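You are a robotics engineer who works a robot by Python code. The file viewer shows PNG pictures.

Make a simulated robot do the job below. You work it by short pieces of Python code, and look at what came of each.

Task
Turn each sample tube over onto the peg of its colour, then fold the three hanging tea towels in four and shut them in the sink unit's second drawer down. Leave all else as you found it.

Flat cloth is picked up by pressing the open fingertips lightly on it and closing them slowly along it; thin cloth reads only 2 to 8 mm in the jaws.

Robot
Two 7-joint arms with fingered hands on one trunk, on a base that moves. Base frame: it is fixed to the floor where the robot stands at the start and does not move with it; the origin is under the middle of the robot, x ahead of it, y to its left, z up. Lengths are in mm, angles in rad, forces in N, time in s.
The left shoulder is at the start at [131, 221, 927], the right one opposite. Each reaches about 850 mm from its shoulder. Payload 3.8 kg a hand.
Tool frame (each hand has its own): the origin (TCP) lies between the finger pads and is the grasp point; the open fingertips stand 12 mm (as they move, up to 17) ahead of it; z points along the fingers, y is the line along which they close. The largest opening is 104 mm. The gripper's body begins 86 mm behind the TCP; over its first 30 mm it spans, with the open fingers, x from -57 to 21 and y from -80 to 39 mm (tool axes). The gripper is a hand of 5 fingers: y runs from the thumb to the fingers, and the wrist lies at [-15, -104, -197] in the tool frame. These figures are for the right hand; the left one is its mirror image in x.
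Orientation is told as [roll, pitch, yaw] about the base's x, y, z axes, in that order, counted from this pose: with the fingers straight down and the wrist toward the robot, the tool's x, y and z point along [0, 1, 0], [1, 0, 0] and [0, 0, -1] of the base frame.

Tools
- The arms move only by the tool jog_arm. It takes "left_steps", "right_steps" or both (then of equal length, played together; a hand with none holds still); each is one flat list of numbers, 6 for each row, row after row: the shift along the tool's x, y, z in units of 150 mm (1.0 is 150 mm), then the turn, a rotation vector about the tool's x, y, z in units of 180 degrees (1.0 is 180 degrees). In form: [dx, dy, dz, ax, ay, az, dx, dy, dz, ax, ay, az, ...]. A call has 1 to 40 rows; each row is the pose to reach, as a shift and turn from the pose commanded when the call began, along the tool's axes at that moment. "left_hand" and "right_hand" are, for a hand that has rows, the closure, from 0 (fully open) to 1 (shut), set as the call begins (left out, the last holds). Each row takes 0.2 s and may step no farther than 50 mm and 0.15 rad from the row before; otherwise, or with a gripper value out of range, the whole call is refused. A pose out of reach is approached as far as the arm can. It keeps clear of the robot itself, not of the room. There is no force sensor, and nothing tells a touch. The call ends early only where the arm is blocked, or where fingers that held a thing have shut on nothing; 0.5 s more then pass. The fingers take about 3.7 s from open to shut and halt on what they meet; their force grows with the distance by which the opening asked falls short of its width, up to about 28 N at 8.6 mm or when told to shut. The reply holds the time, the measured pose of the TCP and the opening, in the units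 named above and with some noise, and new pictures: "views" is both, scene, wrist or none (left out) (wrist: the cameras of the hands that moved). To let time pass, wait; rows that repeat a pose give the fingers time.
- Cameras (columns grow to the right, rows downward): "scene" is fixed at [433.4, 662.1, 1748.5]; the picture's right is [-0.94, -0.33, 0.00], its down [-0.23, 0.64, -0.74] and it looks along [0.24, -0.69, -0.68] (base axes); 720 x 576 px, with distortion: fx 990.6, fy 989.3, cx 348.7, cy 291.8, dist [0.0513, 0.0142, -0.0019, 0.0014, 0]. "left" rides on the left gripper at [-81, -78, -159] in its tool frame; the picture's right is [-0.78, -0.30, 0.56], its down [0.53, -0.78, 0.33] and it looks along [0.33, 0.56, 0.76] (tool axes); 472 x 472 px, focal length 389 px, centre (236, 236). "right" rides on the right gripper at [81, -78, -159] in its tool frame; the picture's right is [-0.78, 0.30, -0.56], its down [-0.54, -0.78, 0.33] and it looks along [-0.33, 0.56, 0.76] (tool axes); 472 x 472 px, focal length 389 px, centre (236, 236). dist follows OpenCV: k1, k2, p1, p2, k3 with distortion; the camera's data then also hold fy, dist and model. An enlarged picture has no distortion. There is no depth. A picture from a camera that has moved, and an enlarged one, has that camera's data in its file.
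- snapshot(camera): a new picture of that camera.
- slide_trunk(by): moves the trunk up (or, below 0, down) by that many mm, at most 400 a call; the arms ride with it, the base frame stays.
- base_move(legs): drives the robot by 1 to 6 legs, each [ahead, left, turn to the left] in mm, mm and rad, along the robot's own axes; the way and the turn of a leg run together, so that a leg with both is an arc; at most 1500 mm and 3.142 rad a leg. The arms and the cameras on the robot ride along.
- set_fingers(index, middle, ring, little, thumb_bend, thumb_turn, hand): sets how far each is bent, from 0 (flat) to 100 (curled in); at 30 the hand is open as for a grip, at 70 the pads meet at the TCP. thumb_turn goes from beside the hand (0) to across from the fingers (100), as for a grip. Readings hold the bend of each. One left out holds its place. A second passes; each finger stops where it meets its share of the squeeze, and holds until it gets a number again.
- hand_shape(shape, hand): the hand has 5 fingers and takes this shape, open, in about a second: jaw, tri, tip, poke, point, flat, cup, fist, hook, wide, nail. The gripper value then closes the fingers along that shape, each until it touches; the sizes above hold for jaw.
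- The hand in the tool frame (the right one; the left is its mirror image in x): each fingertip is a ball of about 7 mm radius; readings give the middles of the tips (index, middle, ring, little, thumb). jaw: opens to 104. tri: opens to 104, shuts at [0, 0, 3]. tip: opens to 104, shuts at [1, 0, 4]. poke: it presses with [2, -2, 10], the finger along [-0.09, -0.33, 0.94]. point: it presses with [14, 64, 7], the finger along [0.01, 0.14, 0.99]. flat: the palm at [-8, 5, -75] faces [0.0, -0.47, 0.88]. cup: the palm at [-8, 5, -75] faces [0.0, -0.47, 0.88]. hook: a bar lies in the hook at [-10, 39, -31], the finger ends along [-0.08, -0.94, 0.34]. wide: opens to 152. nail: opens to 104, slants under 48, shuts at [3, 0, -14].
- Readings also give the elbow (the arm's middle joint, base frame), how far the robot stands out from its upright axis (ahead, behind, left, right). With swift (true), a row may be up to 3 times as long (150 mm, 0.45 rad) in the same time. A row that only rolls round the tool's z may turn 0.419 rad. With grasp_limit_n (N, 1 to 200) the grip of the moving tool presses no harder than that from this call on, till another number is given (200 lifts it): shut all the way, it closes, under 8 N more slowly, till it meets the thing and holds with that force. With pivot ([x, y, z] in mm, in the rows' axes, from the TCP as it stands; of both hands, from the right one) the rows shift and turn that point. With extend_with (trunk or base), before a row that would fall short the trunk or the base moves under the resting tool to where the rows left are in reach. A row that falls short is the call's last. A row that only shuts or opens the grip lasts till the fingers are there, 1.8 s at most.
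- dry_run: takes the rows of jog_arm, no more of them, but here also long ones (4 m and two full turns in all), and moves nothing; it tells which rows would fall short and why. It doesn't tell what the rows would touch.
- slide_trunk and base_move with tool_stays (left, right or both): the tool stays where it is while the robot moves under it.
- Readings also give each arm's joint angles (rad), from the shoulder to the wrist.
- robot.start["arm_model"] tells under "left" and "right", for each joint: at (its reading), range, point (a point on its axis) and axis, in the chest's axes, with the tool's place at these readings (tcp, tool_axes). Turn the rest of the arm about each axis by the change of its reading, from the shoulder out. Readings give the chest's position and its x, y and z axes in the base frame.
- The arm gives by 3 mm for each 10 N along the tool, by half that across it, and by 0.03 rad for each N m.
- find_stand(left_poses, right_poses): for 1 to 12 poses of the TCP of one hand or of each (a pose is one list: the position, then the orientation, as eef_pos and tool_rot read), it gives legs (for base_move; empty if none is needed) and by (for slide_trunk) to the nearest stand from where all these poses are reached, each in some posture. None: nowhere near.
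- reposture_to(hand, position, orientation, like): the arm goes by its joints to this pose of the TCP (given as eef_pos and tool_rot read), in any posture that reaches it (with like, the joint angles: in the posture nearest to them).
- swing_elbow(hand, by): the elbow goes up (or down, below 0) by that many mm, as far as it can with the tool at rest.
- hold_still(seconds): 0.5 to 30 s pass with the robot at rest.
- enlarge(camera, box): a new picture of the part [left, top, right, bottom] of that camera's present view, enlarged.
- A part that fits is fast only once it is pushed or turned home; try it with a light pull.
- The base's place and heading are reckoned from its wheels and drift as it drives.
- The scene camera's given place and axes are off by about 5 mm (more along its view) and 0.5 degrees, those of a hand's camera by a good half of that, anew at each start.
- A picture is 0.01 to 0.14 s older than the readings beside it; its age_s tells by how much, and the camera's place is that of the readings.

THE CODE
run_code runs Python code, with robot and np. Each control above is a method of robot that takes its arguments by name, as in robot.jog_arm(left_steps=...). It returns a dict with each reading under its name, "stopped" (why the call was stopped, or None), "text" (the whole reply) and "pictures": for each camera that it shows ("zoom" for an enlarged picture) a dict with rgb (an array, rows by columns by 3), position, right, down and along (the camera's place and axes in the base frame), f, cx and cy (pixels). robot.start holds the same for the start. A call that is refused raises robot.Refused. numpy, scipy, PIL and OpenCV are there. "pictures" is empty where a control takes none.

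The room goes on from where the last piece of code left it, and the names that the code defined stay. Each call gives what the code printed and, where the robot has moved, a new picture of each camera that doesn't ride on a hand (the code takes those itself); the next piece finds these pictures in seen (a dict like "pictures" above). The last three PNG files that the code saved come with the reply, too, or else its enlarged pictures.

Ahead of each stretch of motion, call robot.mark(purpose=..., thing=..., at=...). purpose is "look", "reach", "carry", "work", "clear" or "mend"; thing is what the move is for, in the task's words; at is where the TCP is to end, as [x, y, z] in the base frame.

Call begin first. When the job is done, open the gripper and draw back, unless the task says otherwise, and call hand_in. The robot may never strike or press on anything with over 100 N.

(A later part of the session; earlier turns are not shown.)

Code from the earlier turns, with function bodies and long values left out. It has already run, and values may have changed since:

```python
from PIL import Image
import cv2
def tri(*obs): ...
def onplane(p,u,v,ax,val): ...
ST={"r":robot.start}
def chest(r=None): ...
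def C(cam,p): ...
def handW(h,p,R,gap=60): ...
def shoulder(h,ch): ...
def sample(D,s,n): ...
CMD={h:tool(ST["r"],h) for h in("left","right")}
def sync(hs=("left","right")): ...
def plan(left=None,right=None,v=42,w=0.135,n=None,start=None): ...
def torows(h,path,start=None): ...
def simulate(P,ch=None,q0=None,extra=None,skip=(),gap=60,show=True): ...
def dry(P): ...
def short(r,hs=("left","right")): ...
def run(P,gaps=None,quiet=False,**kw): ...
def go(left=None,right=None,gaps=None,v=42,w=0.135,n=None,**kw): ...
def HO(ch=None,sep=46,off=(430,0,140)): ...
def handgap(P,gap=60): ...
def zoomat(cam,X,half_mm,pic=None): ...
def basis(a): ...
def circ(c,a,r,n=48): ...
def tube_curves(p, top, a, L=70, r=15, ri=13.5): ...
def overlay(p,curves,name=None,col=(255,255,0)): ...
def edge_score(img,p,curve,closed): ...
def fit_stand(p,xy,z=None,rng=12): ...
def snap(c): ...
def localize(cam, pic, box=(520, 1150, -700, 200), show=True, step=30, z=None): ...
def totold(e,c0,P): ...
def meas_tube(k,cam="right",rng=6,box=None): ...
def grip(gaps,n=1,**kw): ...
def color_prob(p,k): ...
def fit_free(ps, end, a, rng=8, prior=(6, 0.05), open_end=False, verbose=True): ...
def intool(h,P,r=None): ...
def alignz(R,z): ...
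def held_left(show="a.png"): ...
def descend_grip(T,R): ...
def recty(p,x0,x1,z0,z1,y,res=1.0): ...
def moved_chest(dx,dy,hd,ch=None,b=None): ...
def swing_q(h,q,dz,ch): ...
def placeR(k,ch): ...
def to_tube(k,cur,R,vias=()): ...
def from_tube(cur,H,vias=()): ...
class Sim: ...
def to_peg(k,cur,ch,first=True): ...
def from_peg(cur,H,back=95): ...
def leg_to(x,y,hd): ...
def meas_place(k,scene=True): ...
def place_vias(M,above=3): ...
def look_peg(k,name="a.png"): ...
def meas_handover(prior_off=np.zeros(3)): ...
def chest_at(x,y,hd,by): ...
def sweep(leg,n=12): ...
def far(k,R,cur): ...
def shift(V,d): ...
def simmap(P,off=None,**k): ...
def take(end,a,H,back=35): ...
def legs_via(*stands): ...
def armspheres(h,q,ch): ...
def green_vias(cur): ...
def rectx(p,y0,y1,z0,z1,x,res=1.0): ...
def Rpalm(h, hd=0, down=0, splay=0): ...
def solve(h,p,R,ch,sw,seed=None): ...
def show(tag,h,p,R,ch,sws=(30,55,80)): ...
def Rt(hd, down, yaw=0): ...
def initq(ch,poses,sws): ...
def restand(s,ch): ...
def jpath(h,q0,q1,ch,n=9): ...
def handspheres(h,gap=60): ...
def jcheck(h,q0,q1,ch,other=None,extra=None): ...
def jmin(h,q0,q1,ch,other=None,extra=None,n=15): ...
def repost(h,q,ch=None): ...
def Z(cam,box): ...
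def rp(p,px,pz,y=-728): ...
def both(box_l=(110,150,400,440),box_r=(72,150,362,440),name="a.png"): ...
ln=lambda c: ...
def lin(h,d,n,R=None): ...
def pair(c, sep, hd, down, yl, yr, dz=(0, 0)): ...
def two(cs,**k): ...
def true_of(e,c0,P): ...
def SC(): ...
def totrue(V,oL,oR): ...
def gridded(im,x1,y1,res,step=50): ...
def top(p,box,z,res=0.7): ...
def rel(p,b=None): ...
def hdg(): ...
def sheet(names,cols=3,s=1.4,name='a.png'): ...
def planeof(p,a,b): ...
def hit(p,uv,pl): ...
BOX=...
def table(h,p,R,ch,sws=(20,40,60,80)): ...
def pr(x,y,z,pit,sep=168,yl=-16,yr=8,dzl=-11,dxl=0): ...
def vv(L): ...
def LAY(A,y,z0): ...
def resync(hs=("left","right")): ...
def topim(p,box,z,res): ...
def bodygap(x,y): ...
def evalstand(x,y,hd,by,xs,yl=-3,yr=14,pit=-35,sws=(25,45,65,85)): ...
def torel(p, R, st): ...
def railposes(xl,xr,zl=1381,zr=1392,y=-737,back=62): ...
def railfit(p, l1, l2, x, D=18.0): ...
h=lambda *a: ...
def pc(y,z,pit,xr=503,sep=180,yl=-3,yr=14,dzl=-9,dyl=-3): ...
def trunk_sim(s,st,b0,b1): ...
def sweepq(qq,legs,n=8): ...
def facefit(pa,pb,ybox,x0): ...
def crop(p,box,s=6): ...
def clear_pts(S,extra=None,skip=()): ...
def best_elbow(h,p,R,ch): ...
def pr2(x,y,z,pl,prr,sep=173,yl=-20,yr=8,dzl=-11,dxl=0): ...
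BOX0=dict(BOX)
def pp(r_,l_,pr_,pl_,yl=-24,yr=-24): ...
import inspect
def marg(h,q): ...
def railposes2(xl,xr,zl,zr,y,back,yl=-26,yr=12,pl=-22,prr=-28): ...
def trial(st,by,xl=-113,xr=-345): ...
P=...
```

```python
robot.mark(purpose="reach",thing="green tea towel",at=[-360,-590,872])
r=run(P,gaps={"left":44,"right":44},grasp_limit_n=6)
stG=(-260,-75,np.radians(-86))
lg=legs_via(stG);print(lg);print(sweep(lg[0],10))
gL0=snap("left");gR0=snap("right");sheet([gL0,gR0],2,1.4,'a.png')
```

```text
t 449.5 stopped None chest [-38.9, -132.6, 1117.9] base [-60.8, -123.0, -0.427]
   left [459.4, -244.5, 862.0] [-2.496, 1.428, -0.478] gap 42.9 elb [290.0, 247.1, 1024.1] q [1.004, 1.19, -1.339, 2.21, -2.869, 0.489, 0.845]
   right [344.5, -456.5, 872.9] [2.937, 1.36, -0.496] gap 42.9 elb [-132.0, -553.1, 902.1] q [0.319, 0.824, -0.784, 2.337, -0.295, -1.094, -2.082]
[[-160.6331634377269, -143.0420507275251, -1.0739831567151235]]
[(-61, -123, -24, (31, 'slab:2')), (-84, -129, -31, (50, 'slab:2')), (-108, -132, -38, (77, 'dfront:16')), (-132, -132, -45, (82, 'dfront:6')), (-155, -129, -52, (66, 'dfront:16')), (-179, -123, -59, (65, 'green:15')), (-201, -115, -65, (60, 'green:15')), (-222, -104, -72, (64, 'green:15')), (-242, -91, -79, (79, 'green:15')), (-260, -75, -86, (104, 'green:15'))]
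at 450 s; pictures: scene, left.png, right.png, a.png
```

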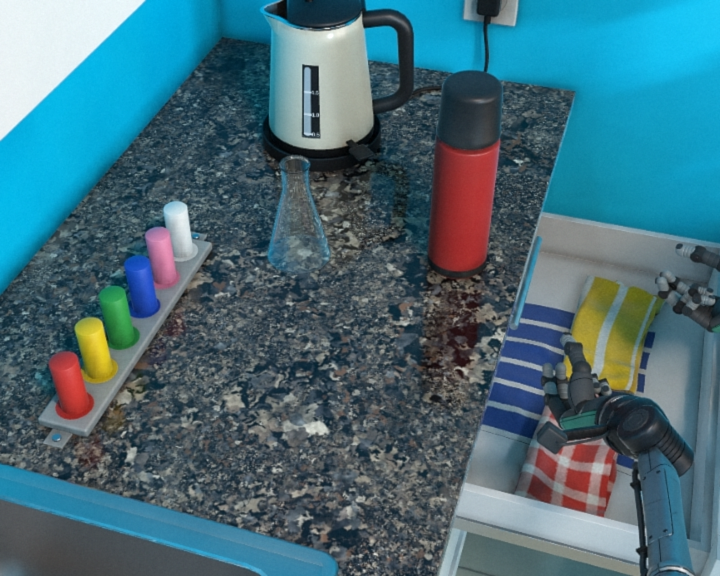

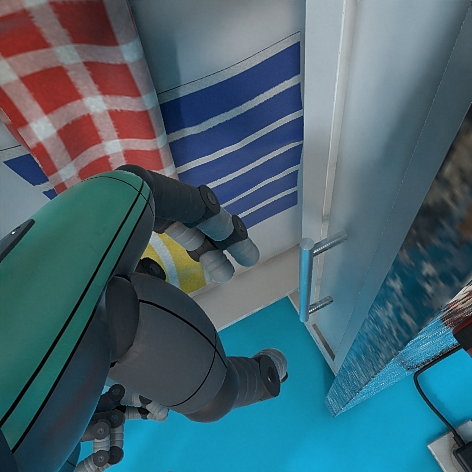

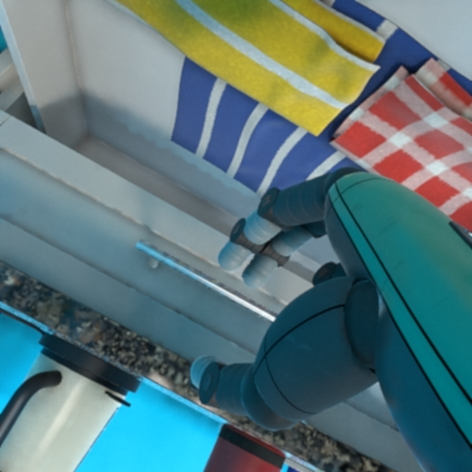

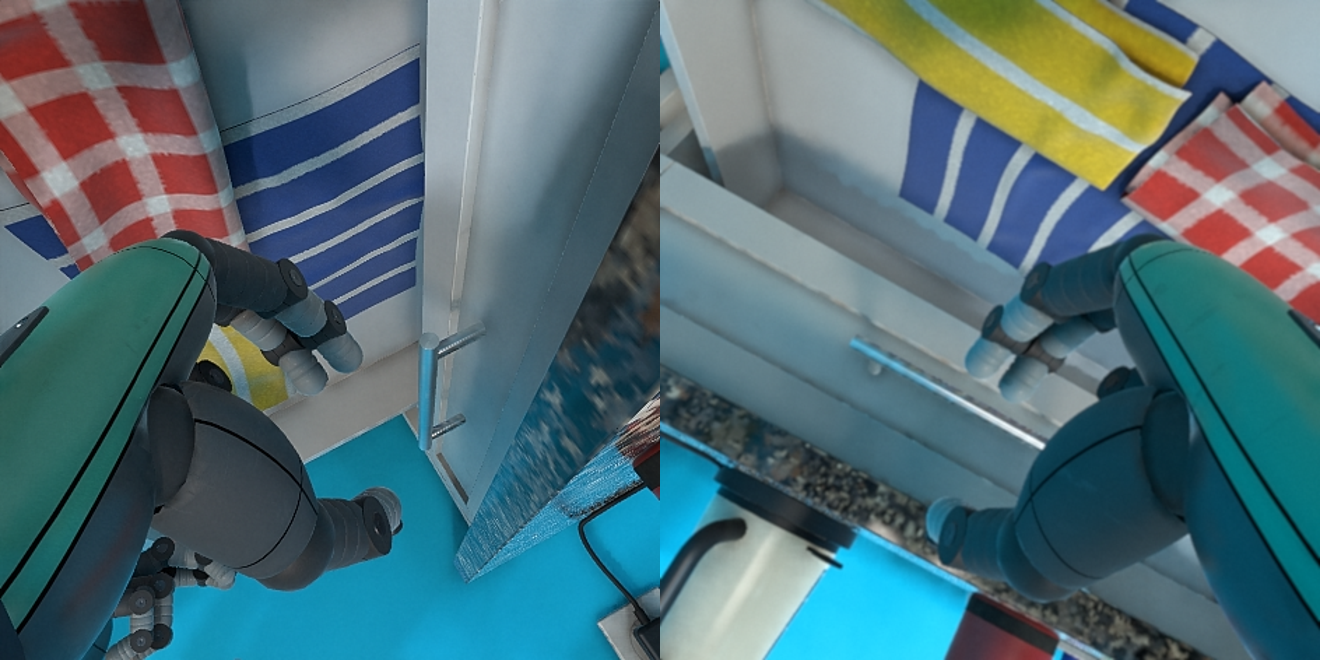

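```python
r=robot.base_move(legs=lg);ST["r"]=r;sync();short(r)
BOX.update(BOX0)
gL1=snap("left");gR1=snap("right");sheet([gL1,gR1],2,1.7,'a.png')
```

```text
t 452.7 stopped None chest [-258.8, -100.9, 1118.1] base [-267.1, -78.2, -1.512]
   left [-124.7, -593.4, 862.1] [-2.513, 1.429, -1.58] gap 42.9 elb [230.1, -214.0, 1023.9] q [1.007, 1.192, -1.339, 2.211, -2.862, 0.489, 0.843]
   right [-366.0, -590.9, 872.4] [2.934, 1.36, -1.583] gap 42.9 elb [-674.9, -214.1, 902.0] q [0.318, 0.826, -0.784, 2.339, -0.297, -1.094, -2.08]
at 453 s; pictures: scene, left.png, right.png, a.png
```

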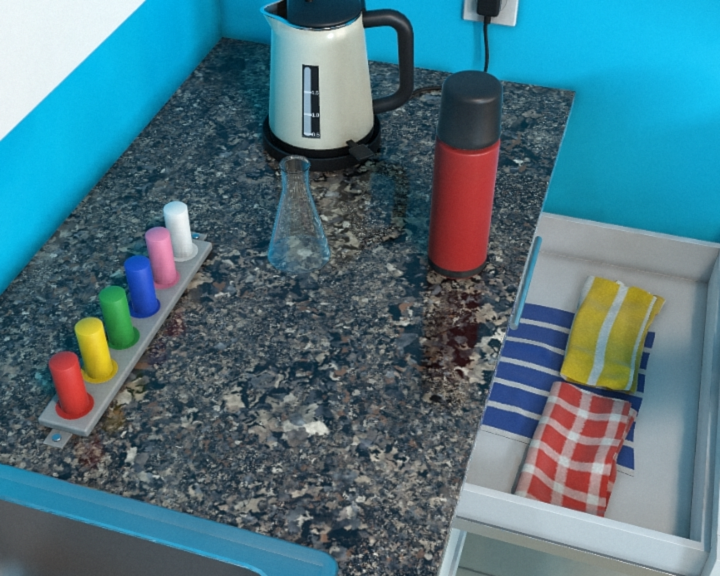

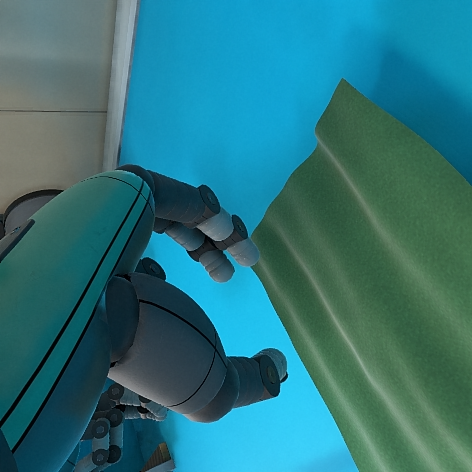

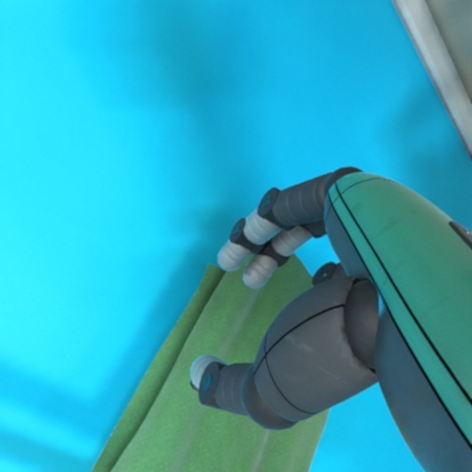

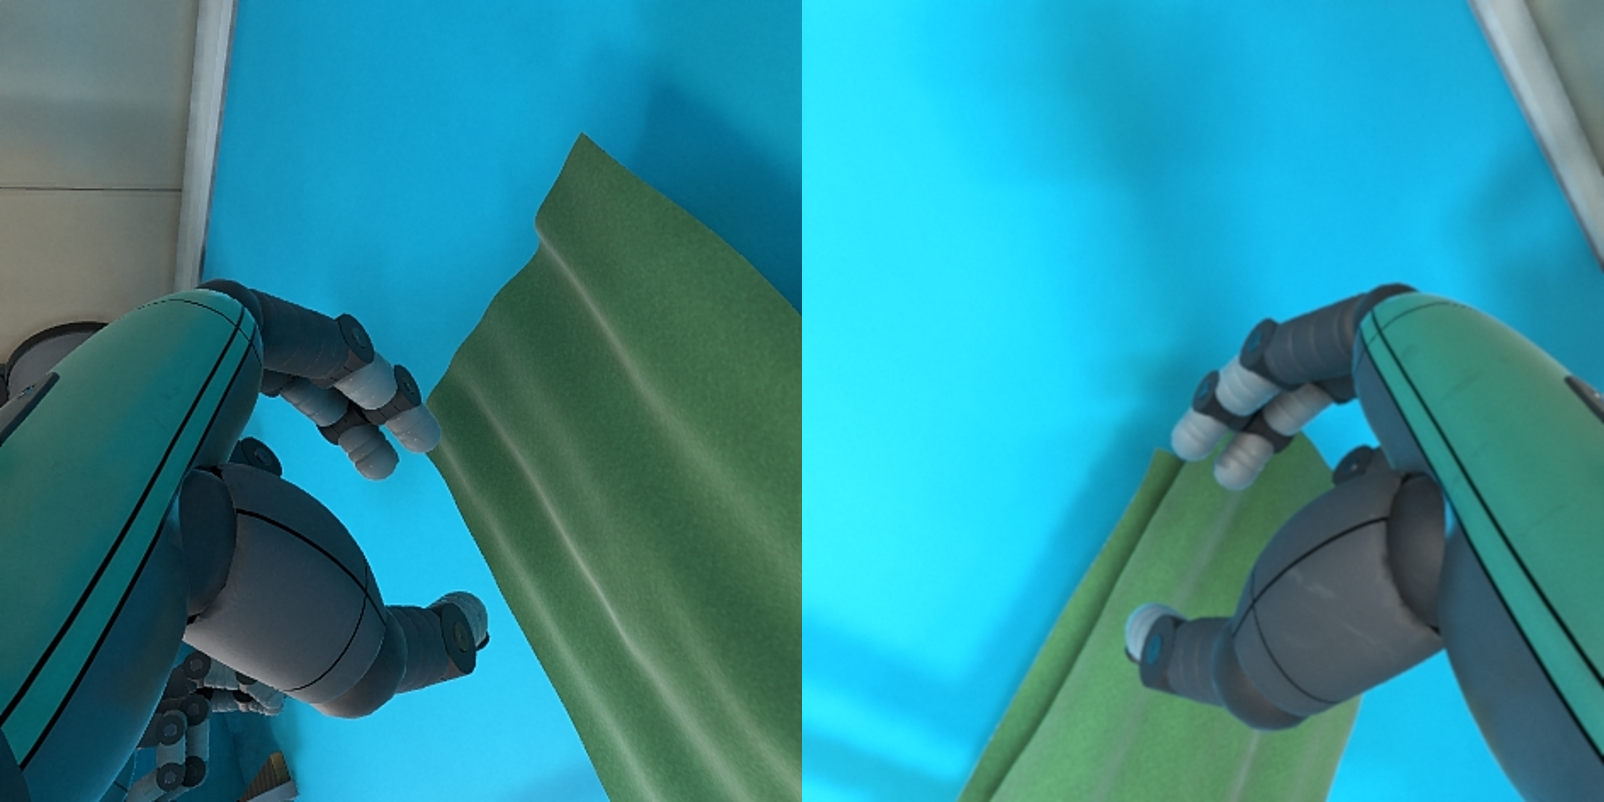

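```python
gL1z=Z("left",[230,50,472,292]);gR1z=Z("right",[100,220,352,472])
robot.mark(purpose="reach",thing="green tea towel",at=[-366,-591,1022])
r=robot.slide_trunk(by=150);ST["r"]=r;sync();short(r)
gL2=snap("left");gR2=snap("right");sheet([gL2,gR2],2,1.7,'a.png')
gL1c,gR1c,gL2c,gR2c=C("left",gL1),C("right",gR1),C("left",gL2),C("right",gR2)
ims=[recty(p,-520,40,620,1100,-730,1.0) for p in (gL1c,gR1c,gL2c,gR2c)]
Image.fromarray(np.vstack([np.hstack(ims[:2]),np.hstack(ims[2:])])).save('b.png')
```

```text
t 455.1 stopped None chest [-262.2, -58.5, 1271.6] base [-267.1, -78.3, -1.511]
   left [-124.5, -593.9, 1010.9] [-2.515, 1.429, -1.58] gap 42.9 elb [184.9, -155.0, 1094.0] q [0.363, 0.915, -0.71, 2.047, -2.492, 0.593, 0.187]
   right [-366.1, -591.1, 1021.1] [2.93, 1.36, -1.585] gap 42.9 elb [-679.1, -219.0, 1082.9] q [0.428, 0.857, -0.967, 2.192, -0.23, -1.059, -1.967]
at 455 s; pictures: scene, right.png, a.png, b.png
```

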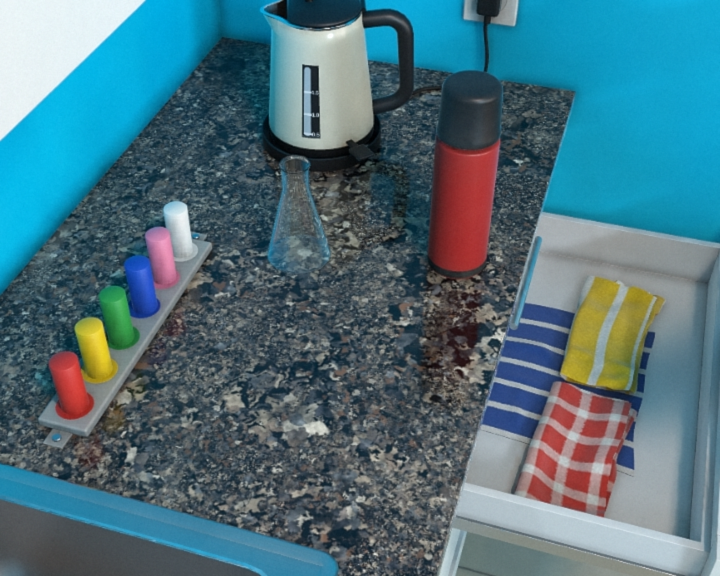

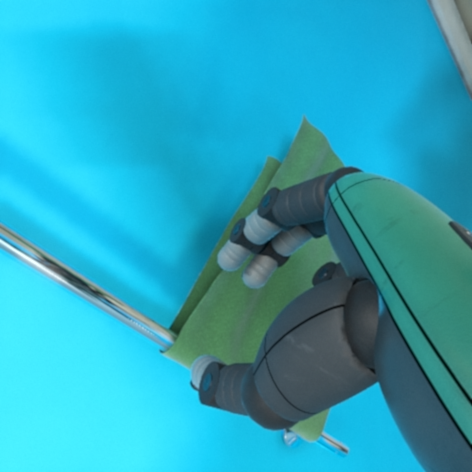

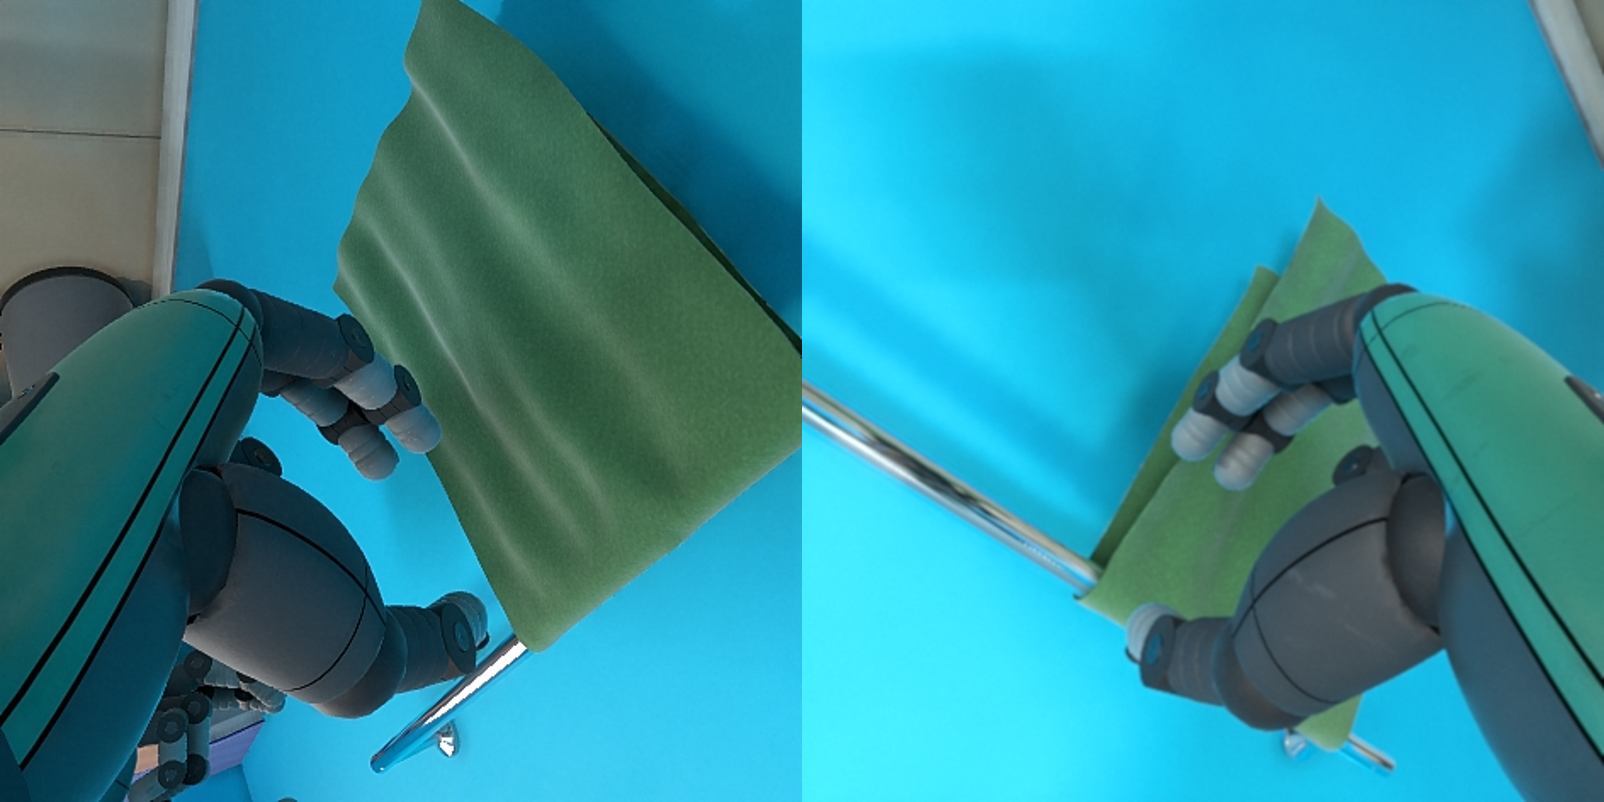

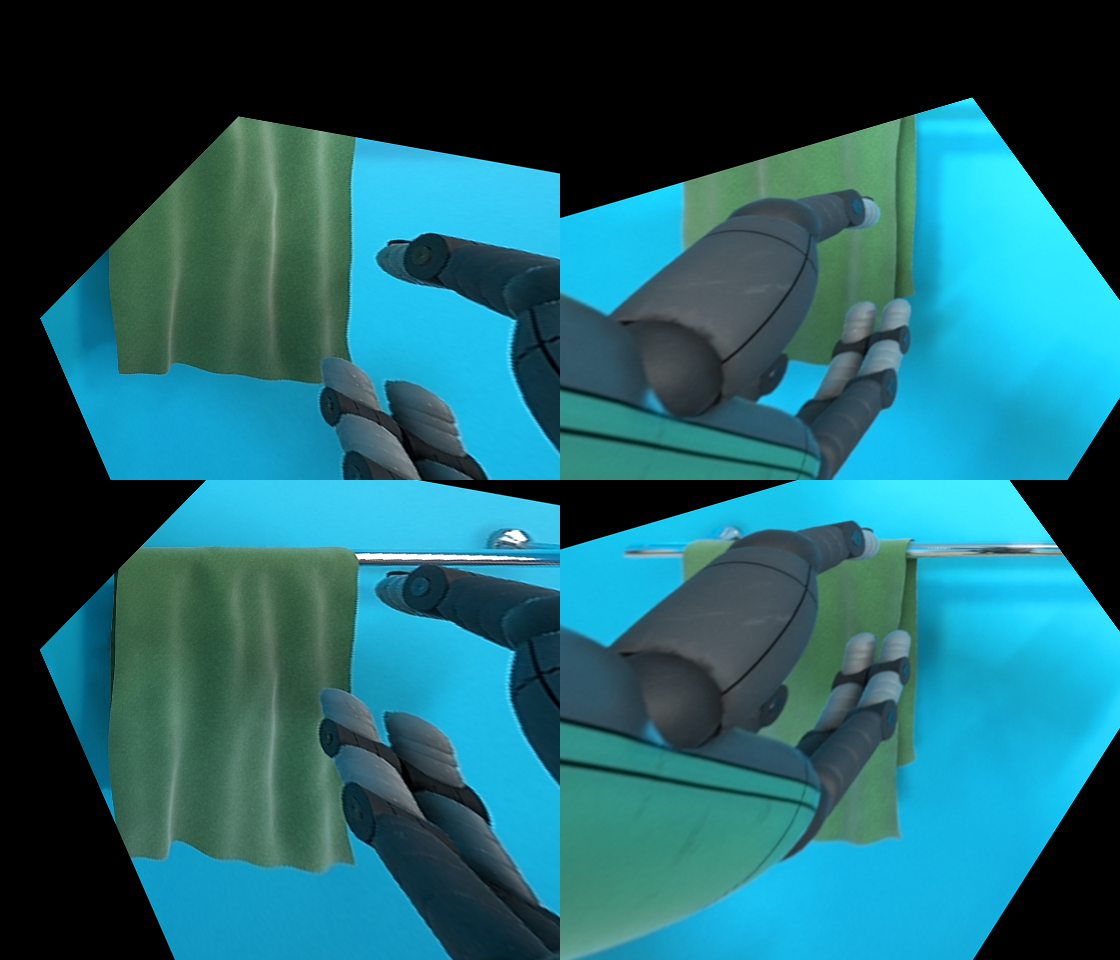

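```python
gR2a=Z("right",[230,90,350,210]);gR2b=Z("right",[110,280,230,400]);gL2a=Z("left",[150,110,270,230]);gL2b=Z("left",[200,340,332,472])
gR2d=Z("right",[260,372,360,472])
sheet([gR2a,gR2b,gR2d,gL2a,gL2b,gR1z],3,1.0,'a.png')
print(gR2a['rgb'].shape)
```

```text
(472, 472, 3)
at 455 s; pictures: a.png
```

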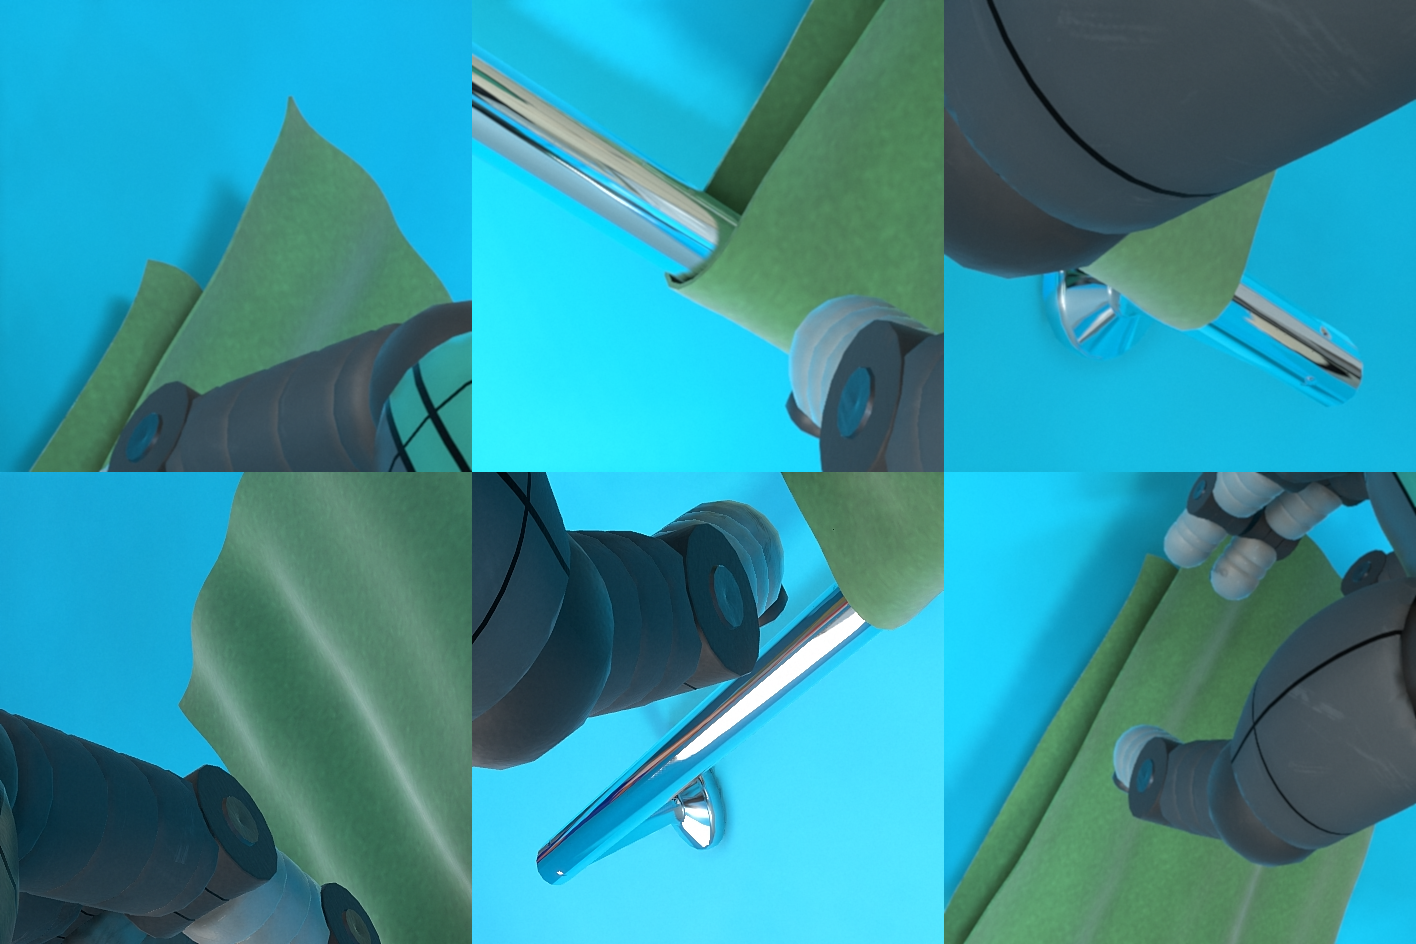

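```python
print("back right",tri((gR2a,149,260),(gR1z,203,82)))
print("front right",tri((gR2a,290,96),(gL2a,179,233)))
e=dict(gL2a);e['position']=np.array(gL2a['position'])+[0,0,10]
print("front right, dz10",tri((gR2a,290,96),(e,179,233)))
for y in(-725,-735,-745): print(y,"FR by R",onplane(gR2a,290,96,np.array([0,y,0.]),np.array([0,1,0.])).round() if True else 0,"FL by L1",onplane(gL1c,342,78,np.array([0,y,0.]),np.array([0,1,0.])).round())
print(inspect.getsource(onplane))
print("rail R",railfit(gR2b,[(0,45),(232,190)],[(0,127),(222,268)],-330))
print("rail R end",railfit(gR2d,[(300,278),(412,355)],[(262,330),(385,404)],-50))
print("rail L",railfit(gL2b,[(70,372),(362,116)],[(92,410),(400,158)],-330))
```

```text
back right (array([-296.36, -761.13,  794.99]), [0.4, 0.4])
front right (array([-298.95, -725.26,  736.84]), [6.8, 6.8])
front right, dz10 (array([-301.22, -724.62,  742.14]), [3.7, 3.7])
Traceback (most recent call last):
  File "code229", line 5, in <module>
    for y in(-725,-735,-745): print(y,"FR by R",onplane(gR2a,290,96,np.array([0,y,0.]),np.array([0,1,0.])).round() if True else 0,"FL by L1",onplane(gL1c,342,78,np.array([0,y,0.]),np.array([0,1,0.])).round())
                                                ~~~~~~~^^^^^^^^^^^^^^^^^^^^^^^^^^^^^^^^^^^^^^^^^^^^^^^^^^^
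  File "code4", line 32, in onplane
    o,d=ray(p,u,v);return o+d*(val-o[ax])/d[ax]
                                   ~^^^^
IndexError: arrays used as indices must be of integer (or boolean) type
at 455 s; pictures: none, as the robot has not moved
```

```python
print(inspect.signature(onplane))
for y in(-715,-725,-735,-745): print(y,"FR by R",onplane(gR2a,290,96,1,y).round(),"FR by L",onplane(gL2a,179,233,1,y).round(),"FL by L1",onplane(gL1c,342,78,1,y).round())
print("rail R",railfit(gR2b,[(0,45),(232,190)],[(0,127),(222,268)],-330))
print("rail R end",railfit(gR2d,[(300,278),(412,355)],[(262,330),(385,404)],-50))
print("rail L",railfit(gL2b,[(70,372),(362,116)],[(92,410),(400,158)],-330))
print("left top corner R",tri((gR2d,255,329),(gL2c,472,262)))
print("right top", tri((gR2b,200,283),(gL2b,415,157)))
sheet([gR2b,gR2d,gL2b],3,1.2,'a.png')
```

```text
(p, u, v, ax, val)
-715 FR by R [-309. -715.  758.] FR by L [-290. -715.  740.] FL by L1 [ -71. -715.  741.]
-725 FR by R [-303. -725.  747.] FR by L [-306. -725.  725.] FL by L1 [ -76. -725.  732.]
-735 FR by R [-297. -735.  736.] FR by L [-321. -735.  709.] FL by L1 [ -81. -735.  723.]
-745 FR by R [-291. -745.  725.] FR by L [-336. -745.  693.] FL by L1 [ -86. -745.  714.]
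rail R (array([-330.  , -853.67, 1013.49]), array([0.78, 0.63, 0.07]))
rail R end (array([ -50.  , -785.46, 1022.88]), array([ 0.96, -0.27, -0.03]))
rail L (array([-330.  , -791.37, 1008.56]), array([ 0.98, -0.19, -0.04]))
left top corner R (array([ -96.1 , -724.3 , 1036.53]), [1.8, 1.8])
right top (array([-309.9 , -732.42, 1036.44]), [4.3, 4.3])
at 455 s; pictures: a.png
```

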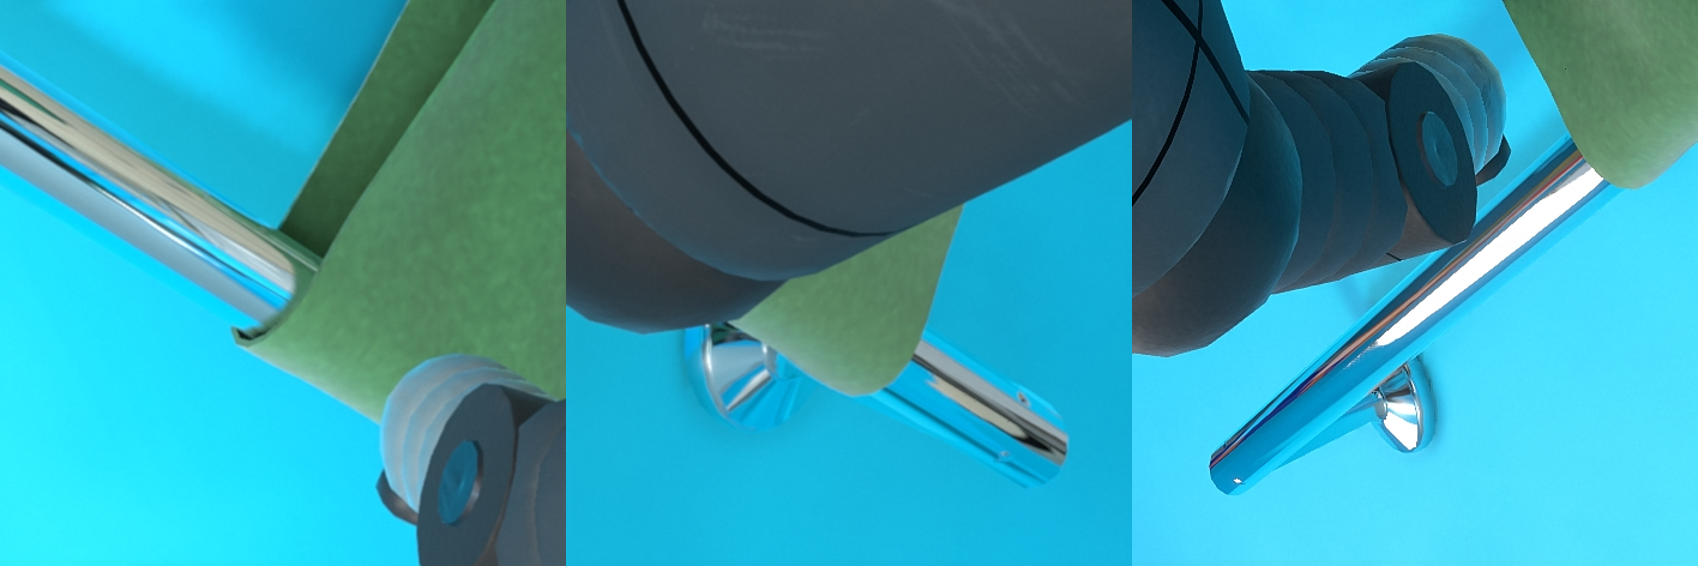

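```python
gR2e=Z("right",[0,210,180,390])
def enh(p,s=6):
    a=np.asarray(p['rgb']).astype(float);g=cv2.GaussianBlur(a,(0,0),1.0);b=cv2.GaussianBlur(a,(0,0),5)
    return np.clip(128+s*(g-b),0,255).astype(np.uint8)
Image.fromarray(np.vstack([np.hstack([enh(p) for p in (gR2b,gR2e,gL2b)]),np.hstack([np.asarray(p['rgb']).astype(np.uint8) for p in (gR2b,gR2e,gL2b)])])).save('a.png')
print("hem notch L",tri((gL1c,316,130),(gL2c,238,37)))
```

```text
hem notch L (array([-120.47, -723.54,  734.62]), [0.2, 0.2])
at 455 s; pictures: a.png
```

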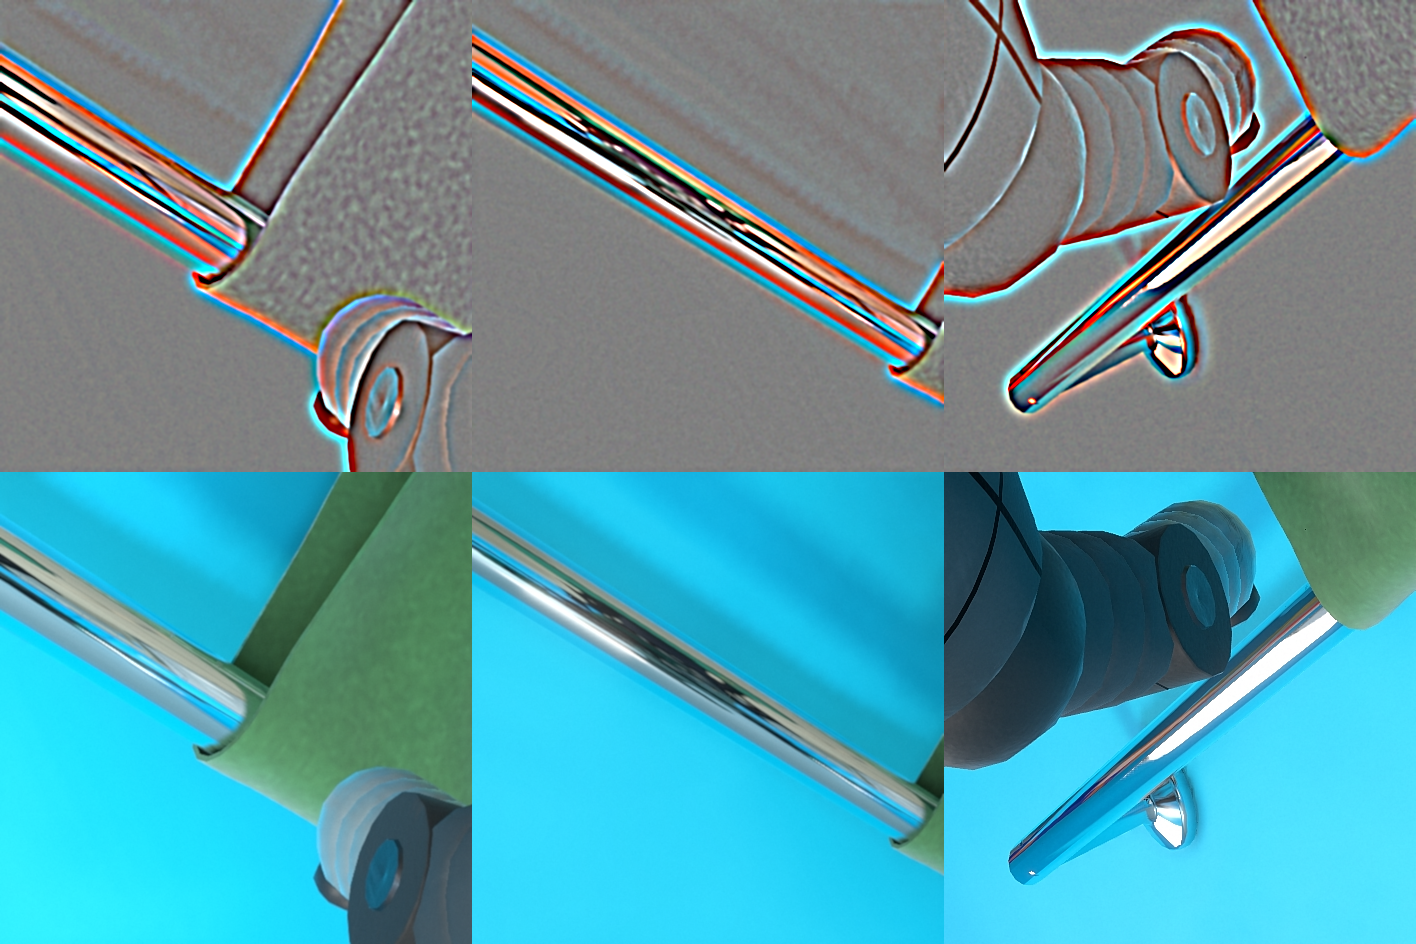

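```python
for y in (-730,-740):
    print(y,"R",[onplane(gR2b,*u,1,y).round(1) for u in [(0,35),(0,158),(200,165),(195,272)]])
    print(y,"R end",[onplane(gR2d,*u,1,y).round(1) for u in [(310,272),(255,328),(415,355),(385,405)]])
    print(y,"L",[onplane(gL2b,*u,1,y).round(1) for u in [(66,372),(92,412),(366,108),(410,160)]])
print(railfit(gR2b,[(0,35),(232,184)],[(0,158),(195,272)],-330))
# cloth top along the rail
print("top L",[onplane(gL2c,*u,1,-736).round(1) for u in [(470,265),(400,322),(325,380)]])
print("top R",[onplane(gR2b,*u,1,-736).round(1) for u in [(230,302),(310,348)]])
A=railposes2(-107,-283,1021,1028,-736,62,pl=-26,prr=-32);B=railposes2(-107,-283,1021,1028,-736,3,pl=-26,prr=-32)
P=plan(left=[A[0]],right=[A[1]],v=30);P2=plan(left=[B[0]],right=[B[1]],v=12,start={h:P[h][-1] for h in P})
Q={h:P[h]+P2[h] for h in P};simulate(Q,gap=44,skip=("green",));print(handgap(Q,44));o=dry(Q)
```

```text
-730 R [array([-377.3, -730. , 1021.4]), array([-363.8, -730. , 1040.5]), array([-325.6, -730. , 1021.1]), array([-314.1, -730. , 1039.7])]
-730 R end [array([ -76.7, -730. , 1020.3]), array([ -89.1, -730. , 1037.6]), array([ -26.4, -730. , 1023.1]), array([ -32.1, -730. , 1037. ])]
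-730 L [array([-641.1, -730. , 1011.5]), array([-628. , -730. , 1031.7]), array([-316.8, -730. , 1014.2]), array([-309.7, -730. , 1032.3])]
-740 R [array([-373.8, -740. , 1019.8]), array([-359.8, -740. , 1039.6]), array([-320.4, -740. , 1019.5]), array([-308.5, -740. , 1038.7])]
-740 R end [array([ -62.9, -740. , 1018.7]), array([ -75.8, -740. , 1036.6]), array([ -11. , -740. , 1021.6]), array([ -16.8, -740. , 1036. ])]
-740 L [array([-670.7, -740. , 1008.6]), array([-657. , -740. , 1029.7]), array([-332.2, -740. , 1011.4]), array([-324.8, -740. , 1030.4])]
(array([-330.  , -716.7 , 1031.99]), array([ 0.99, -0.1 , -0.03]))
top L [array([-105.4, -736. , 1033.1]), array([-177.8, -736. , 1034.1]), array([-298.9, -736. , 1033.7])]
top R [array([-299.6, -736. , 1040.6]), array([-275.7, -736. , 1040.1])]
left 13 rows; hand (28, 'wall:15', 12) arm (228, 'wall:13', 12) err 0.0 jm 0.03 q [ 0.49  0.47 -0.61  1.48 -2.73  0.29  0.02] elbow [  87. -216. 1040.]
right 13 rows; hand (27, 'wall:15', 12) arm (238, 'wall:13', 12) err 0.0 jm 0.37 q [ 0.64  0.36 -1.    1.43 -0.78 -0.72 -1.73] elbow [-550. -290. 1048.]
(99, 5)
DRY: every row is in reach
at 455 s; pictures: scene
```

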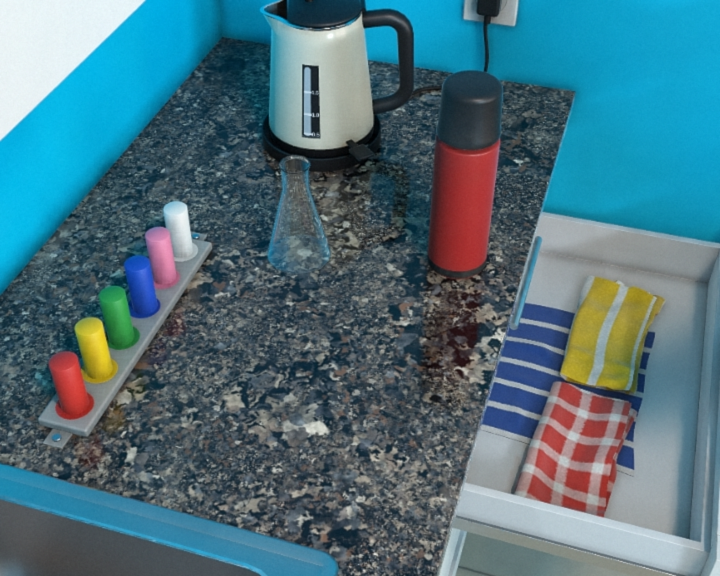

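```python
for pl,yl in((-32,-26),(-38,-26),(-38,-30),(-44,-28)):
    A=railposes2(-107,-283,1022.5,1030,-734,62,pl=pl,prr=-42,yl=yl);B=railposes2(-107,-283,1022.5,1030,-734,3,pl=pl,prr=-42,yl=yl)
    P=plan(left=[A[0]],right=[A[1]],v=30);P2=plan(left=[B[0]],right=[B[1]],v=12,start={h:P[h][-1] for h in P})
    Q={h:P[h]+P2[h] for h in P};print(pl,yl);simulate(Q,gap=44,skip=("green",));o=dry(Q)
    S=handW("left",*B[0],44);print(" left hand min y below rail",(S[:,1]-S[:,3])[S[:,2]<1000].min().round())
S=handW("right",*B[1],44);print(" right hand min y below rail",(S[:,1]-S[:,3])[S[:,2]<1005].min().round())
```

```text
-32 -26
left 13 rows; hand (27, 'wall:15', 12) arm (230, 'wall:13', 12) err 0.0 jm 0.03 q [ 0.45  0.43 -0.58  1.44 -2.76  0.15 -0.04] elbow [  76. -210. 1031.]
right 13 rows; hand (25, 'wall:15', 12) arm (234, 'wall:13', 12) err 0.0 jm 0.38 q [ 0.62  0.31 -1.    1.3  -1.2  -0.69 -1.41] elbow [-535. -286. 1041.]
DRY: every row is in reach
 left hand min y below rail -754.0
-38 -26
left 13 rows; hand (25, 'wall:15', 12) arm (228, 'wall:13', 12) err 0.0 jm 0.03 q [ 0.44  0.39 -0.57  1.36 -2.8  -0.   -0.08] elbow [  66. -211. 1027.]
right 13 rows; hand (25, 'wall:15', 12) arm (234, 'wall:13', 12) err 0.0 jm 0.38 q [ 0.62  0.31 -1.    1.3  -1.2  -0.69 -1.41] elbow [-535. -286. 1041.]
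DRY: every row is in reach
 left hand min y below rail -757.0
-38 -30
left 13 rows; hand (25, 'wall:15', 12) arm (223, 'wall:13', 12) err 0.0 jm 0.03 q [ 0.51  0.48 -0.69  1.35 -2.79 -0.04 -0.  ] elbow [  89. -221. 1044.]
right 13 rows; hand (25, 'wall:15', 12) arm (234, 'wall:13', 12) err 0.0 jm 0.38 q [ 0.62  0.31 -1.    1.3  -1.2  -0.69 -1.41] elbow [-535. -286. 1041.]
DRY: every row is in reach
 left hand min y below rail -757.0
-44 -28
left 14 rows; hand (23, 'wall:15', 13) arm (221, 'wall:13', 13) err 0.0 jm 0.03 q [ 0.48  0.4  -0.62  1.26 -2.82 -0.18 -0.09] elbow [  66. -219. 1032.]
right 14 rows; hand (25, 'wall:15', 13) arm (234, 'wall:13', 13) err 0.0 jm 0.37 q [ 0.62  0.31 -1.    1.3  -1.2  -0.7  -1.41] elbow [-535. -286. 1041.]
DRY: every row is in reach
 left hand min y below rail -760.0
 right hand min y below rail -756.0
at 455 s; pictures: scene
```

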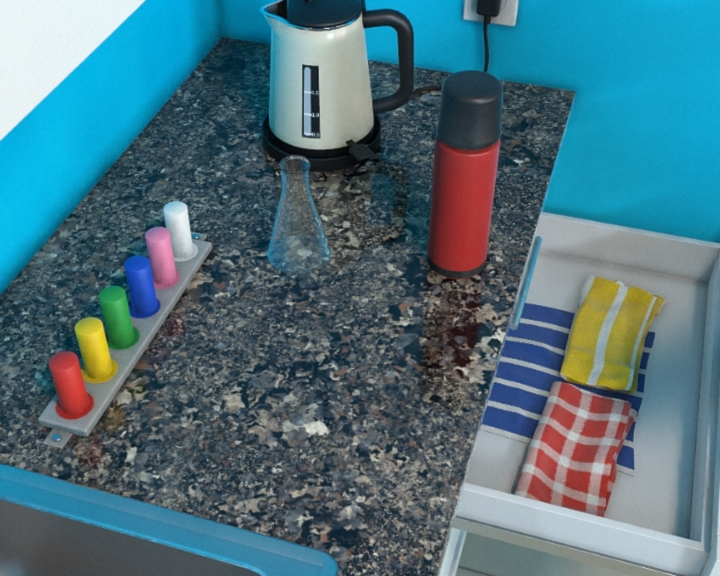

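```python
def rp(back,y=-734,zl=1022.5,zr=1030,xl=-107,xr=-283): return railposes2(xl,xr,zl,zr,y,back,pl=-45,prr=-45,yl=-26,yr=12)
A=rp(80);B=rp(3)
P=plan(left=[A[0]],right=[A[1]],v=30);P2=plan(left=[B[0]],right=[B[1]],v=12,start={h:P[h][-1] for h in P})
Q={h:P[h]+P2[h] for h in P}
e={h:Q[h][-1] for h in Q}
C_=rp(27);P3=plan(left=[C_[0],(C_[0][0]+[0,50,10],Rt(-90,-35,-27)),(B[0][0]+[0,150,110],Rt(-90,-12,-32))],right=[C_[1],(C_[1][0]+[0,50,10],Rt(-90,-35,12)),(B[1][0]+[0,150,110],Rt(-90,-16,10))],v=20,start=e)
Q={h:Q[h]+P3[h] for h in Q};print(len(Q['left']));simulate(Q,gap=44,skip=("green",));o=dry({h:Q[h][:40] for h in Q})
if "every row" in o["text"]:
    robot.mark(purpose="reach",thing="green tea towel",at=B[1][0].round().tolist())
    r=run(P)
    gL3=snap("left");gR3=snap("right");sheet([gL3,gR3],2,1.7,'a.png')
```

```text
28
left 28 rows; hand (23, 'wall:15', 14) arm (222, 'wall:13', 14) err 0.0 jm 0.03 q [ 0.23  0.74 -0.29  2.28 -2.45  0.97  0.08] elbow [ 156. -143. 1058.]
right 28 rows; hand (24, 'wall:15', 14) arm (231, 'wall:13', 14) err 0.0 jm 0.26 q [ 0.5   0.44 -0.86  2.26 -0.26 -1.41 -2.29] elbow [-576. -257. 1034.]
DRY: every row is in reach
t 457.2 stopped None chest [-262.3, -58.1, 1270.9] base [-267.1, -78.2, -1.511]
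   left [-107.7, -676.5, 967.4] [-2.691, 0.784, -1.571] gap 42.9 elb [61.0, -173.0, 1009.1] q [0.295, 0.386, -0.581, 1.309, -2.676, -0.305, -0.307]
   right [-283.9, -677.0, 975.4] [2.936, 0.784, -1.569] gap 42.9 elb [-541.2, -260.0, 1024.0] q [0.52, 0.328, -1.093, 1.286, -1.424, -0.833, -1.203]
at 457 s; pictures: scene, left.png, right.png, a.png
```

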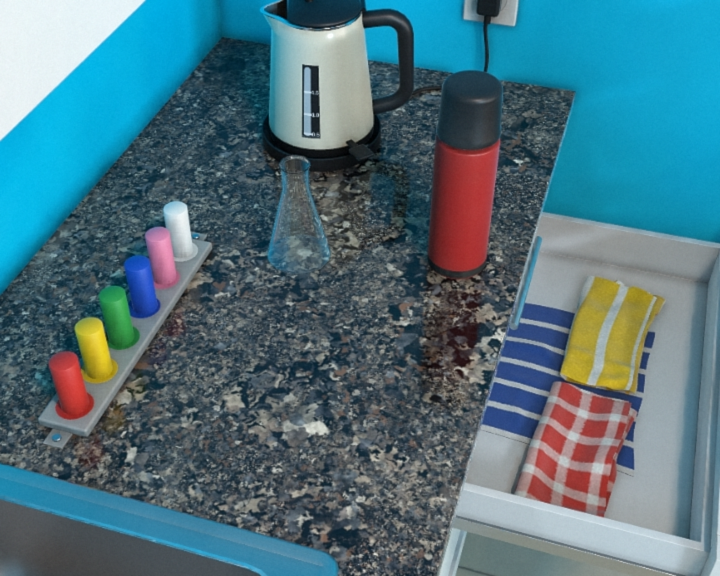

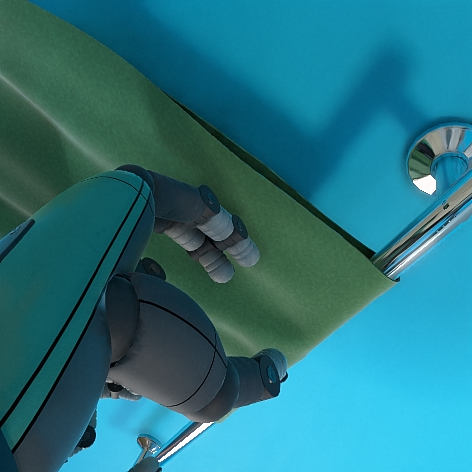

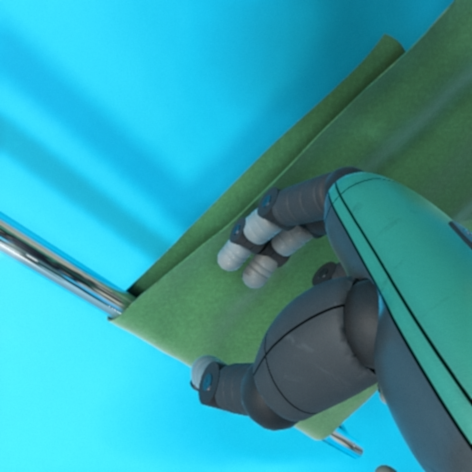

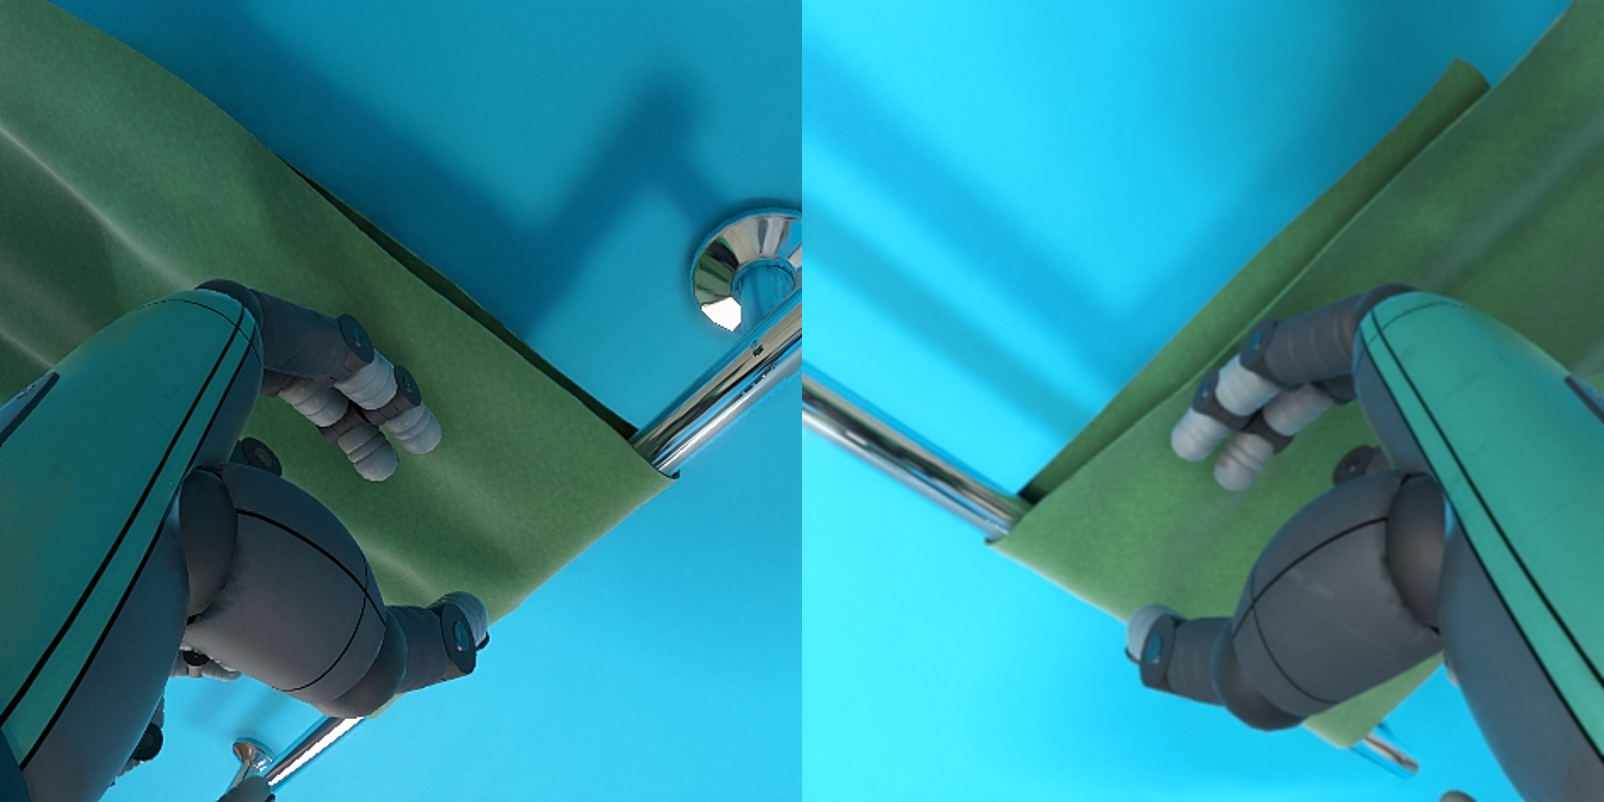

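```python
gR3b=Z("right",[40,230,160,350]);gL3b=Z("left",[352,170,472,290])
Image.fromarray(np.vstack([np.hstack([enh(p) for p in (gR3b,gL3b)]),np.hstack([np.asarray(p['rgb']).astype(np.uint8) for p in (gR3b,gL3b)])])).resize((1416,1416),Image.BICUBIC).save('a.png')
print(gR3b['position'],gR2b['position'],gL3b['position'],gL2b['position'])
```

```text
[-397.77 -524.79  929.83] [-478.47 -437.66 1066.56] [  34.06 -543.64  944.76] [  35.32 -501.3  1076.41]
at 457 s; pictures: a.png
```

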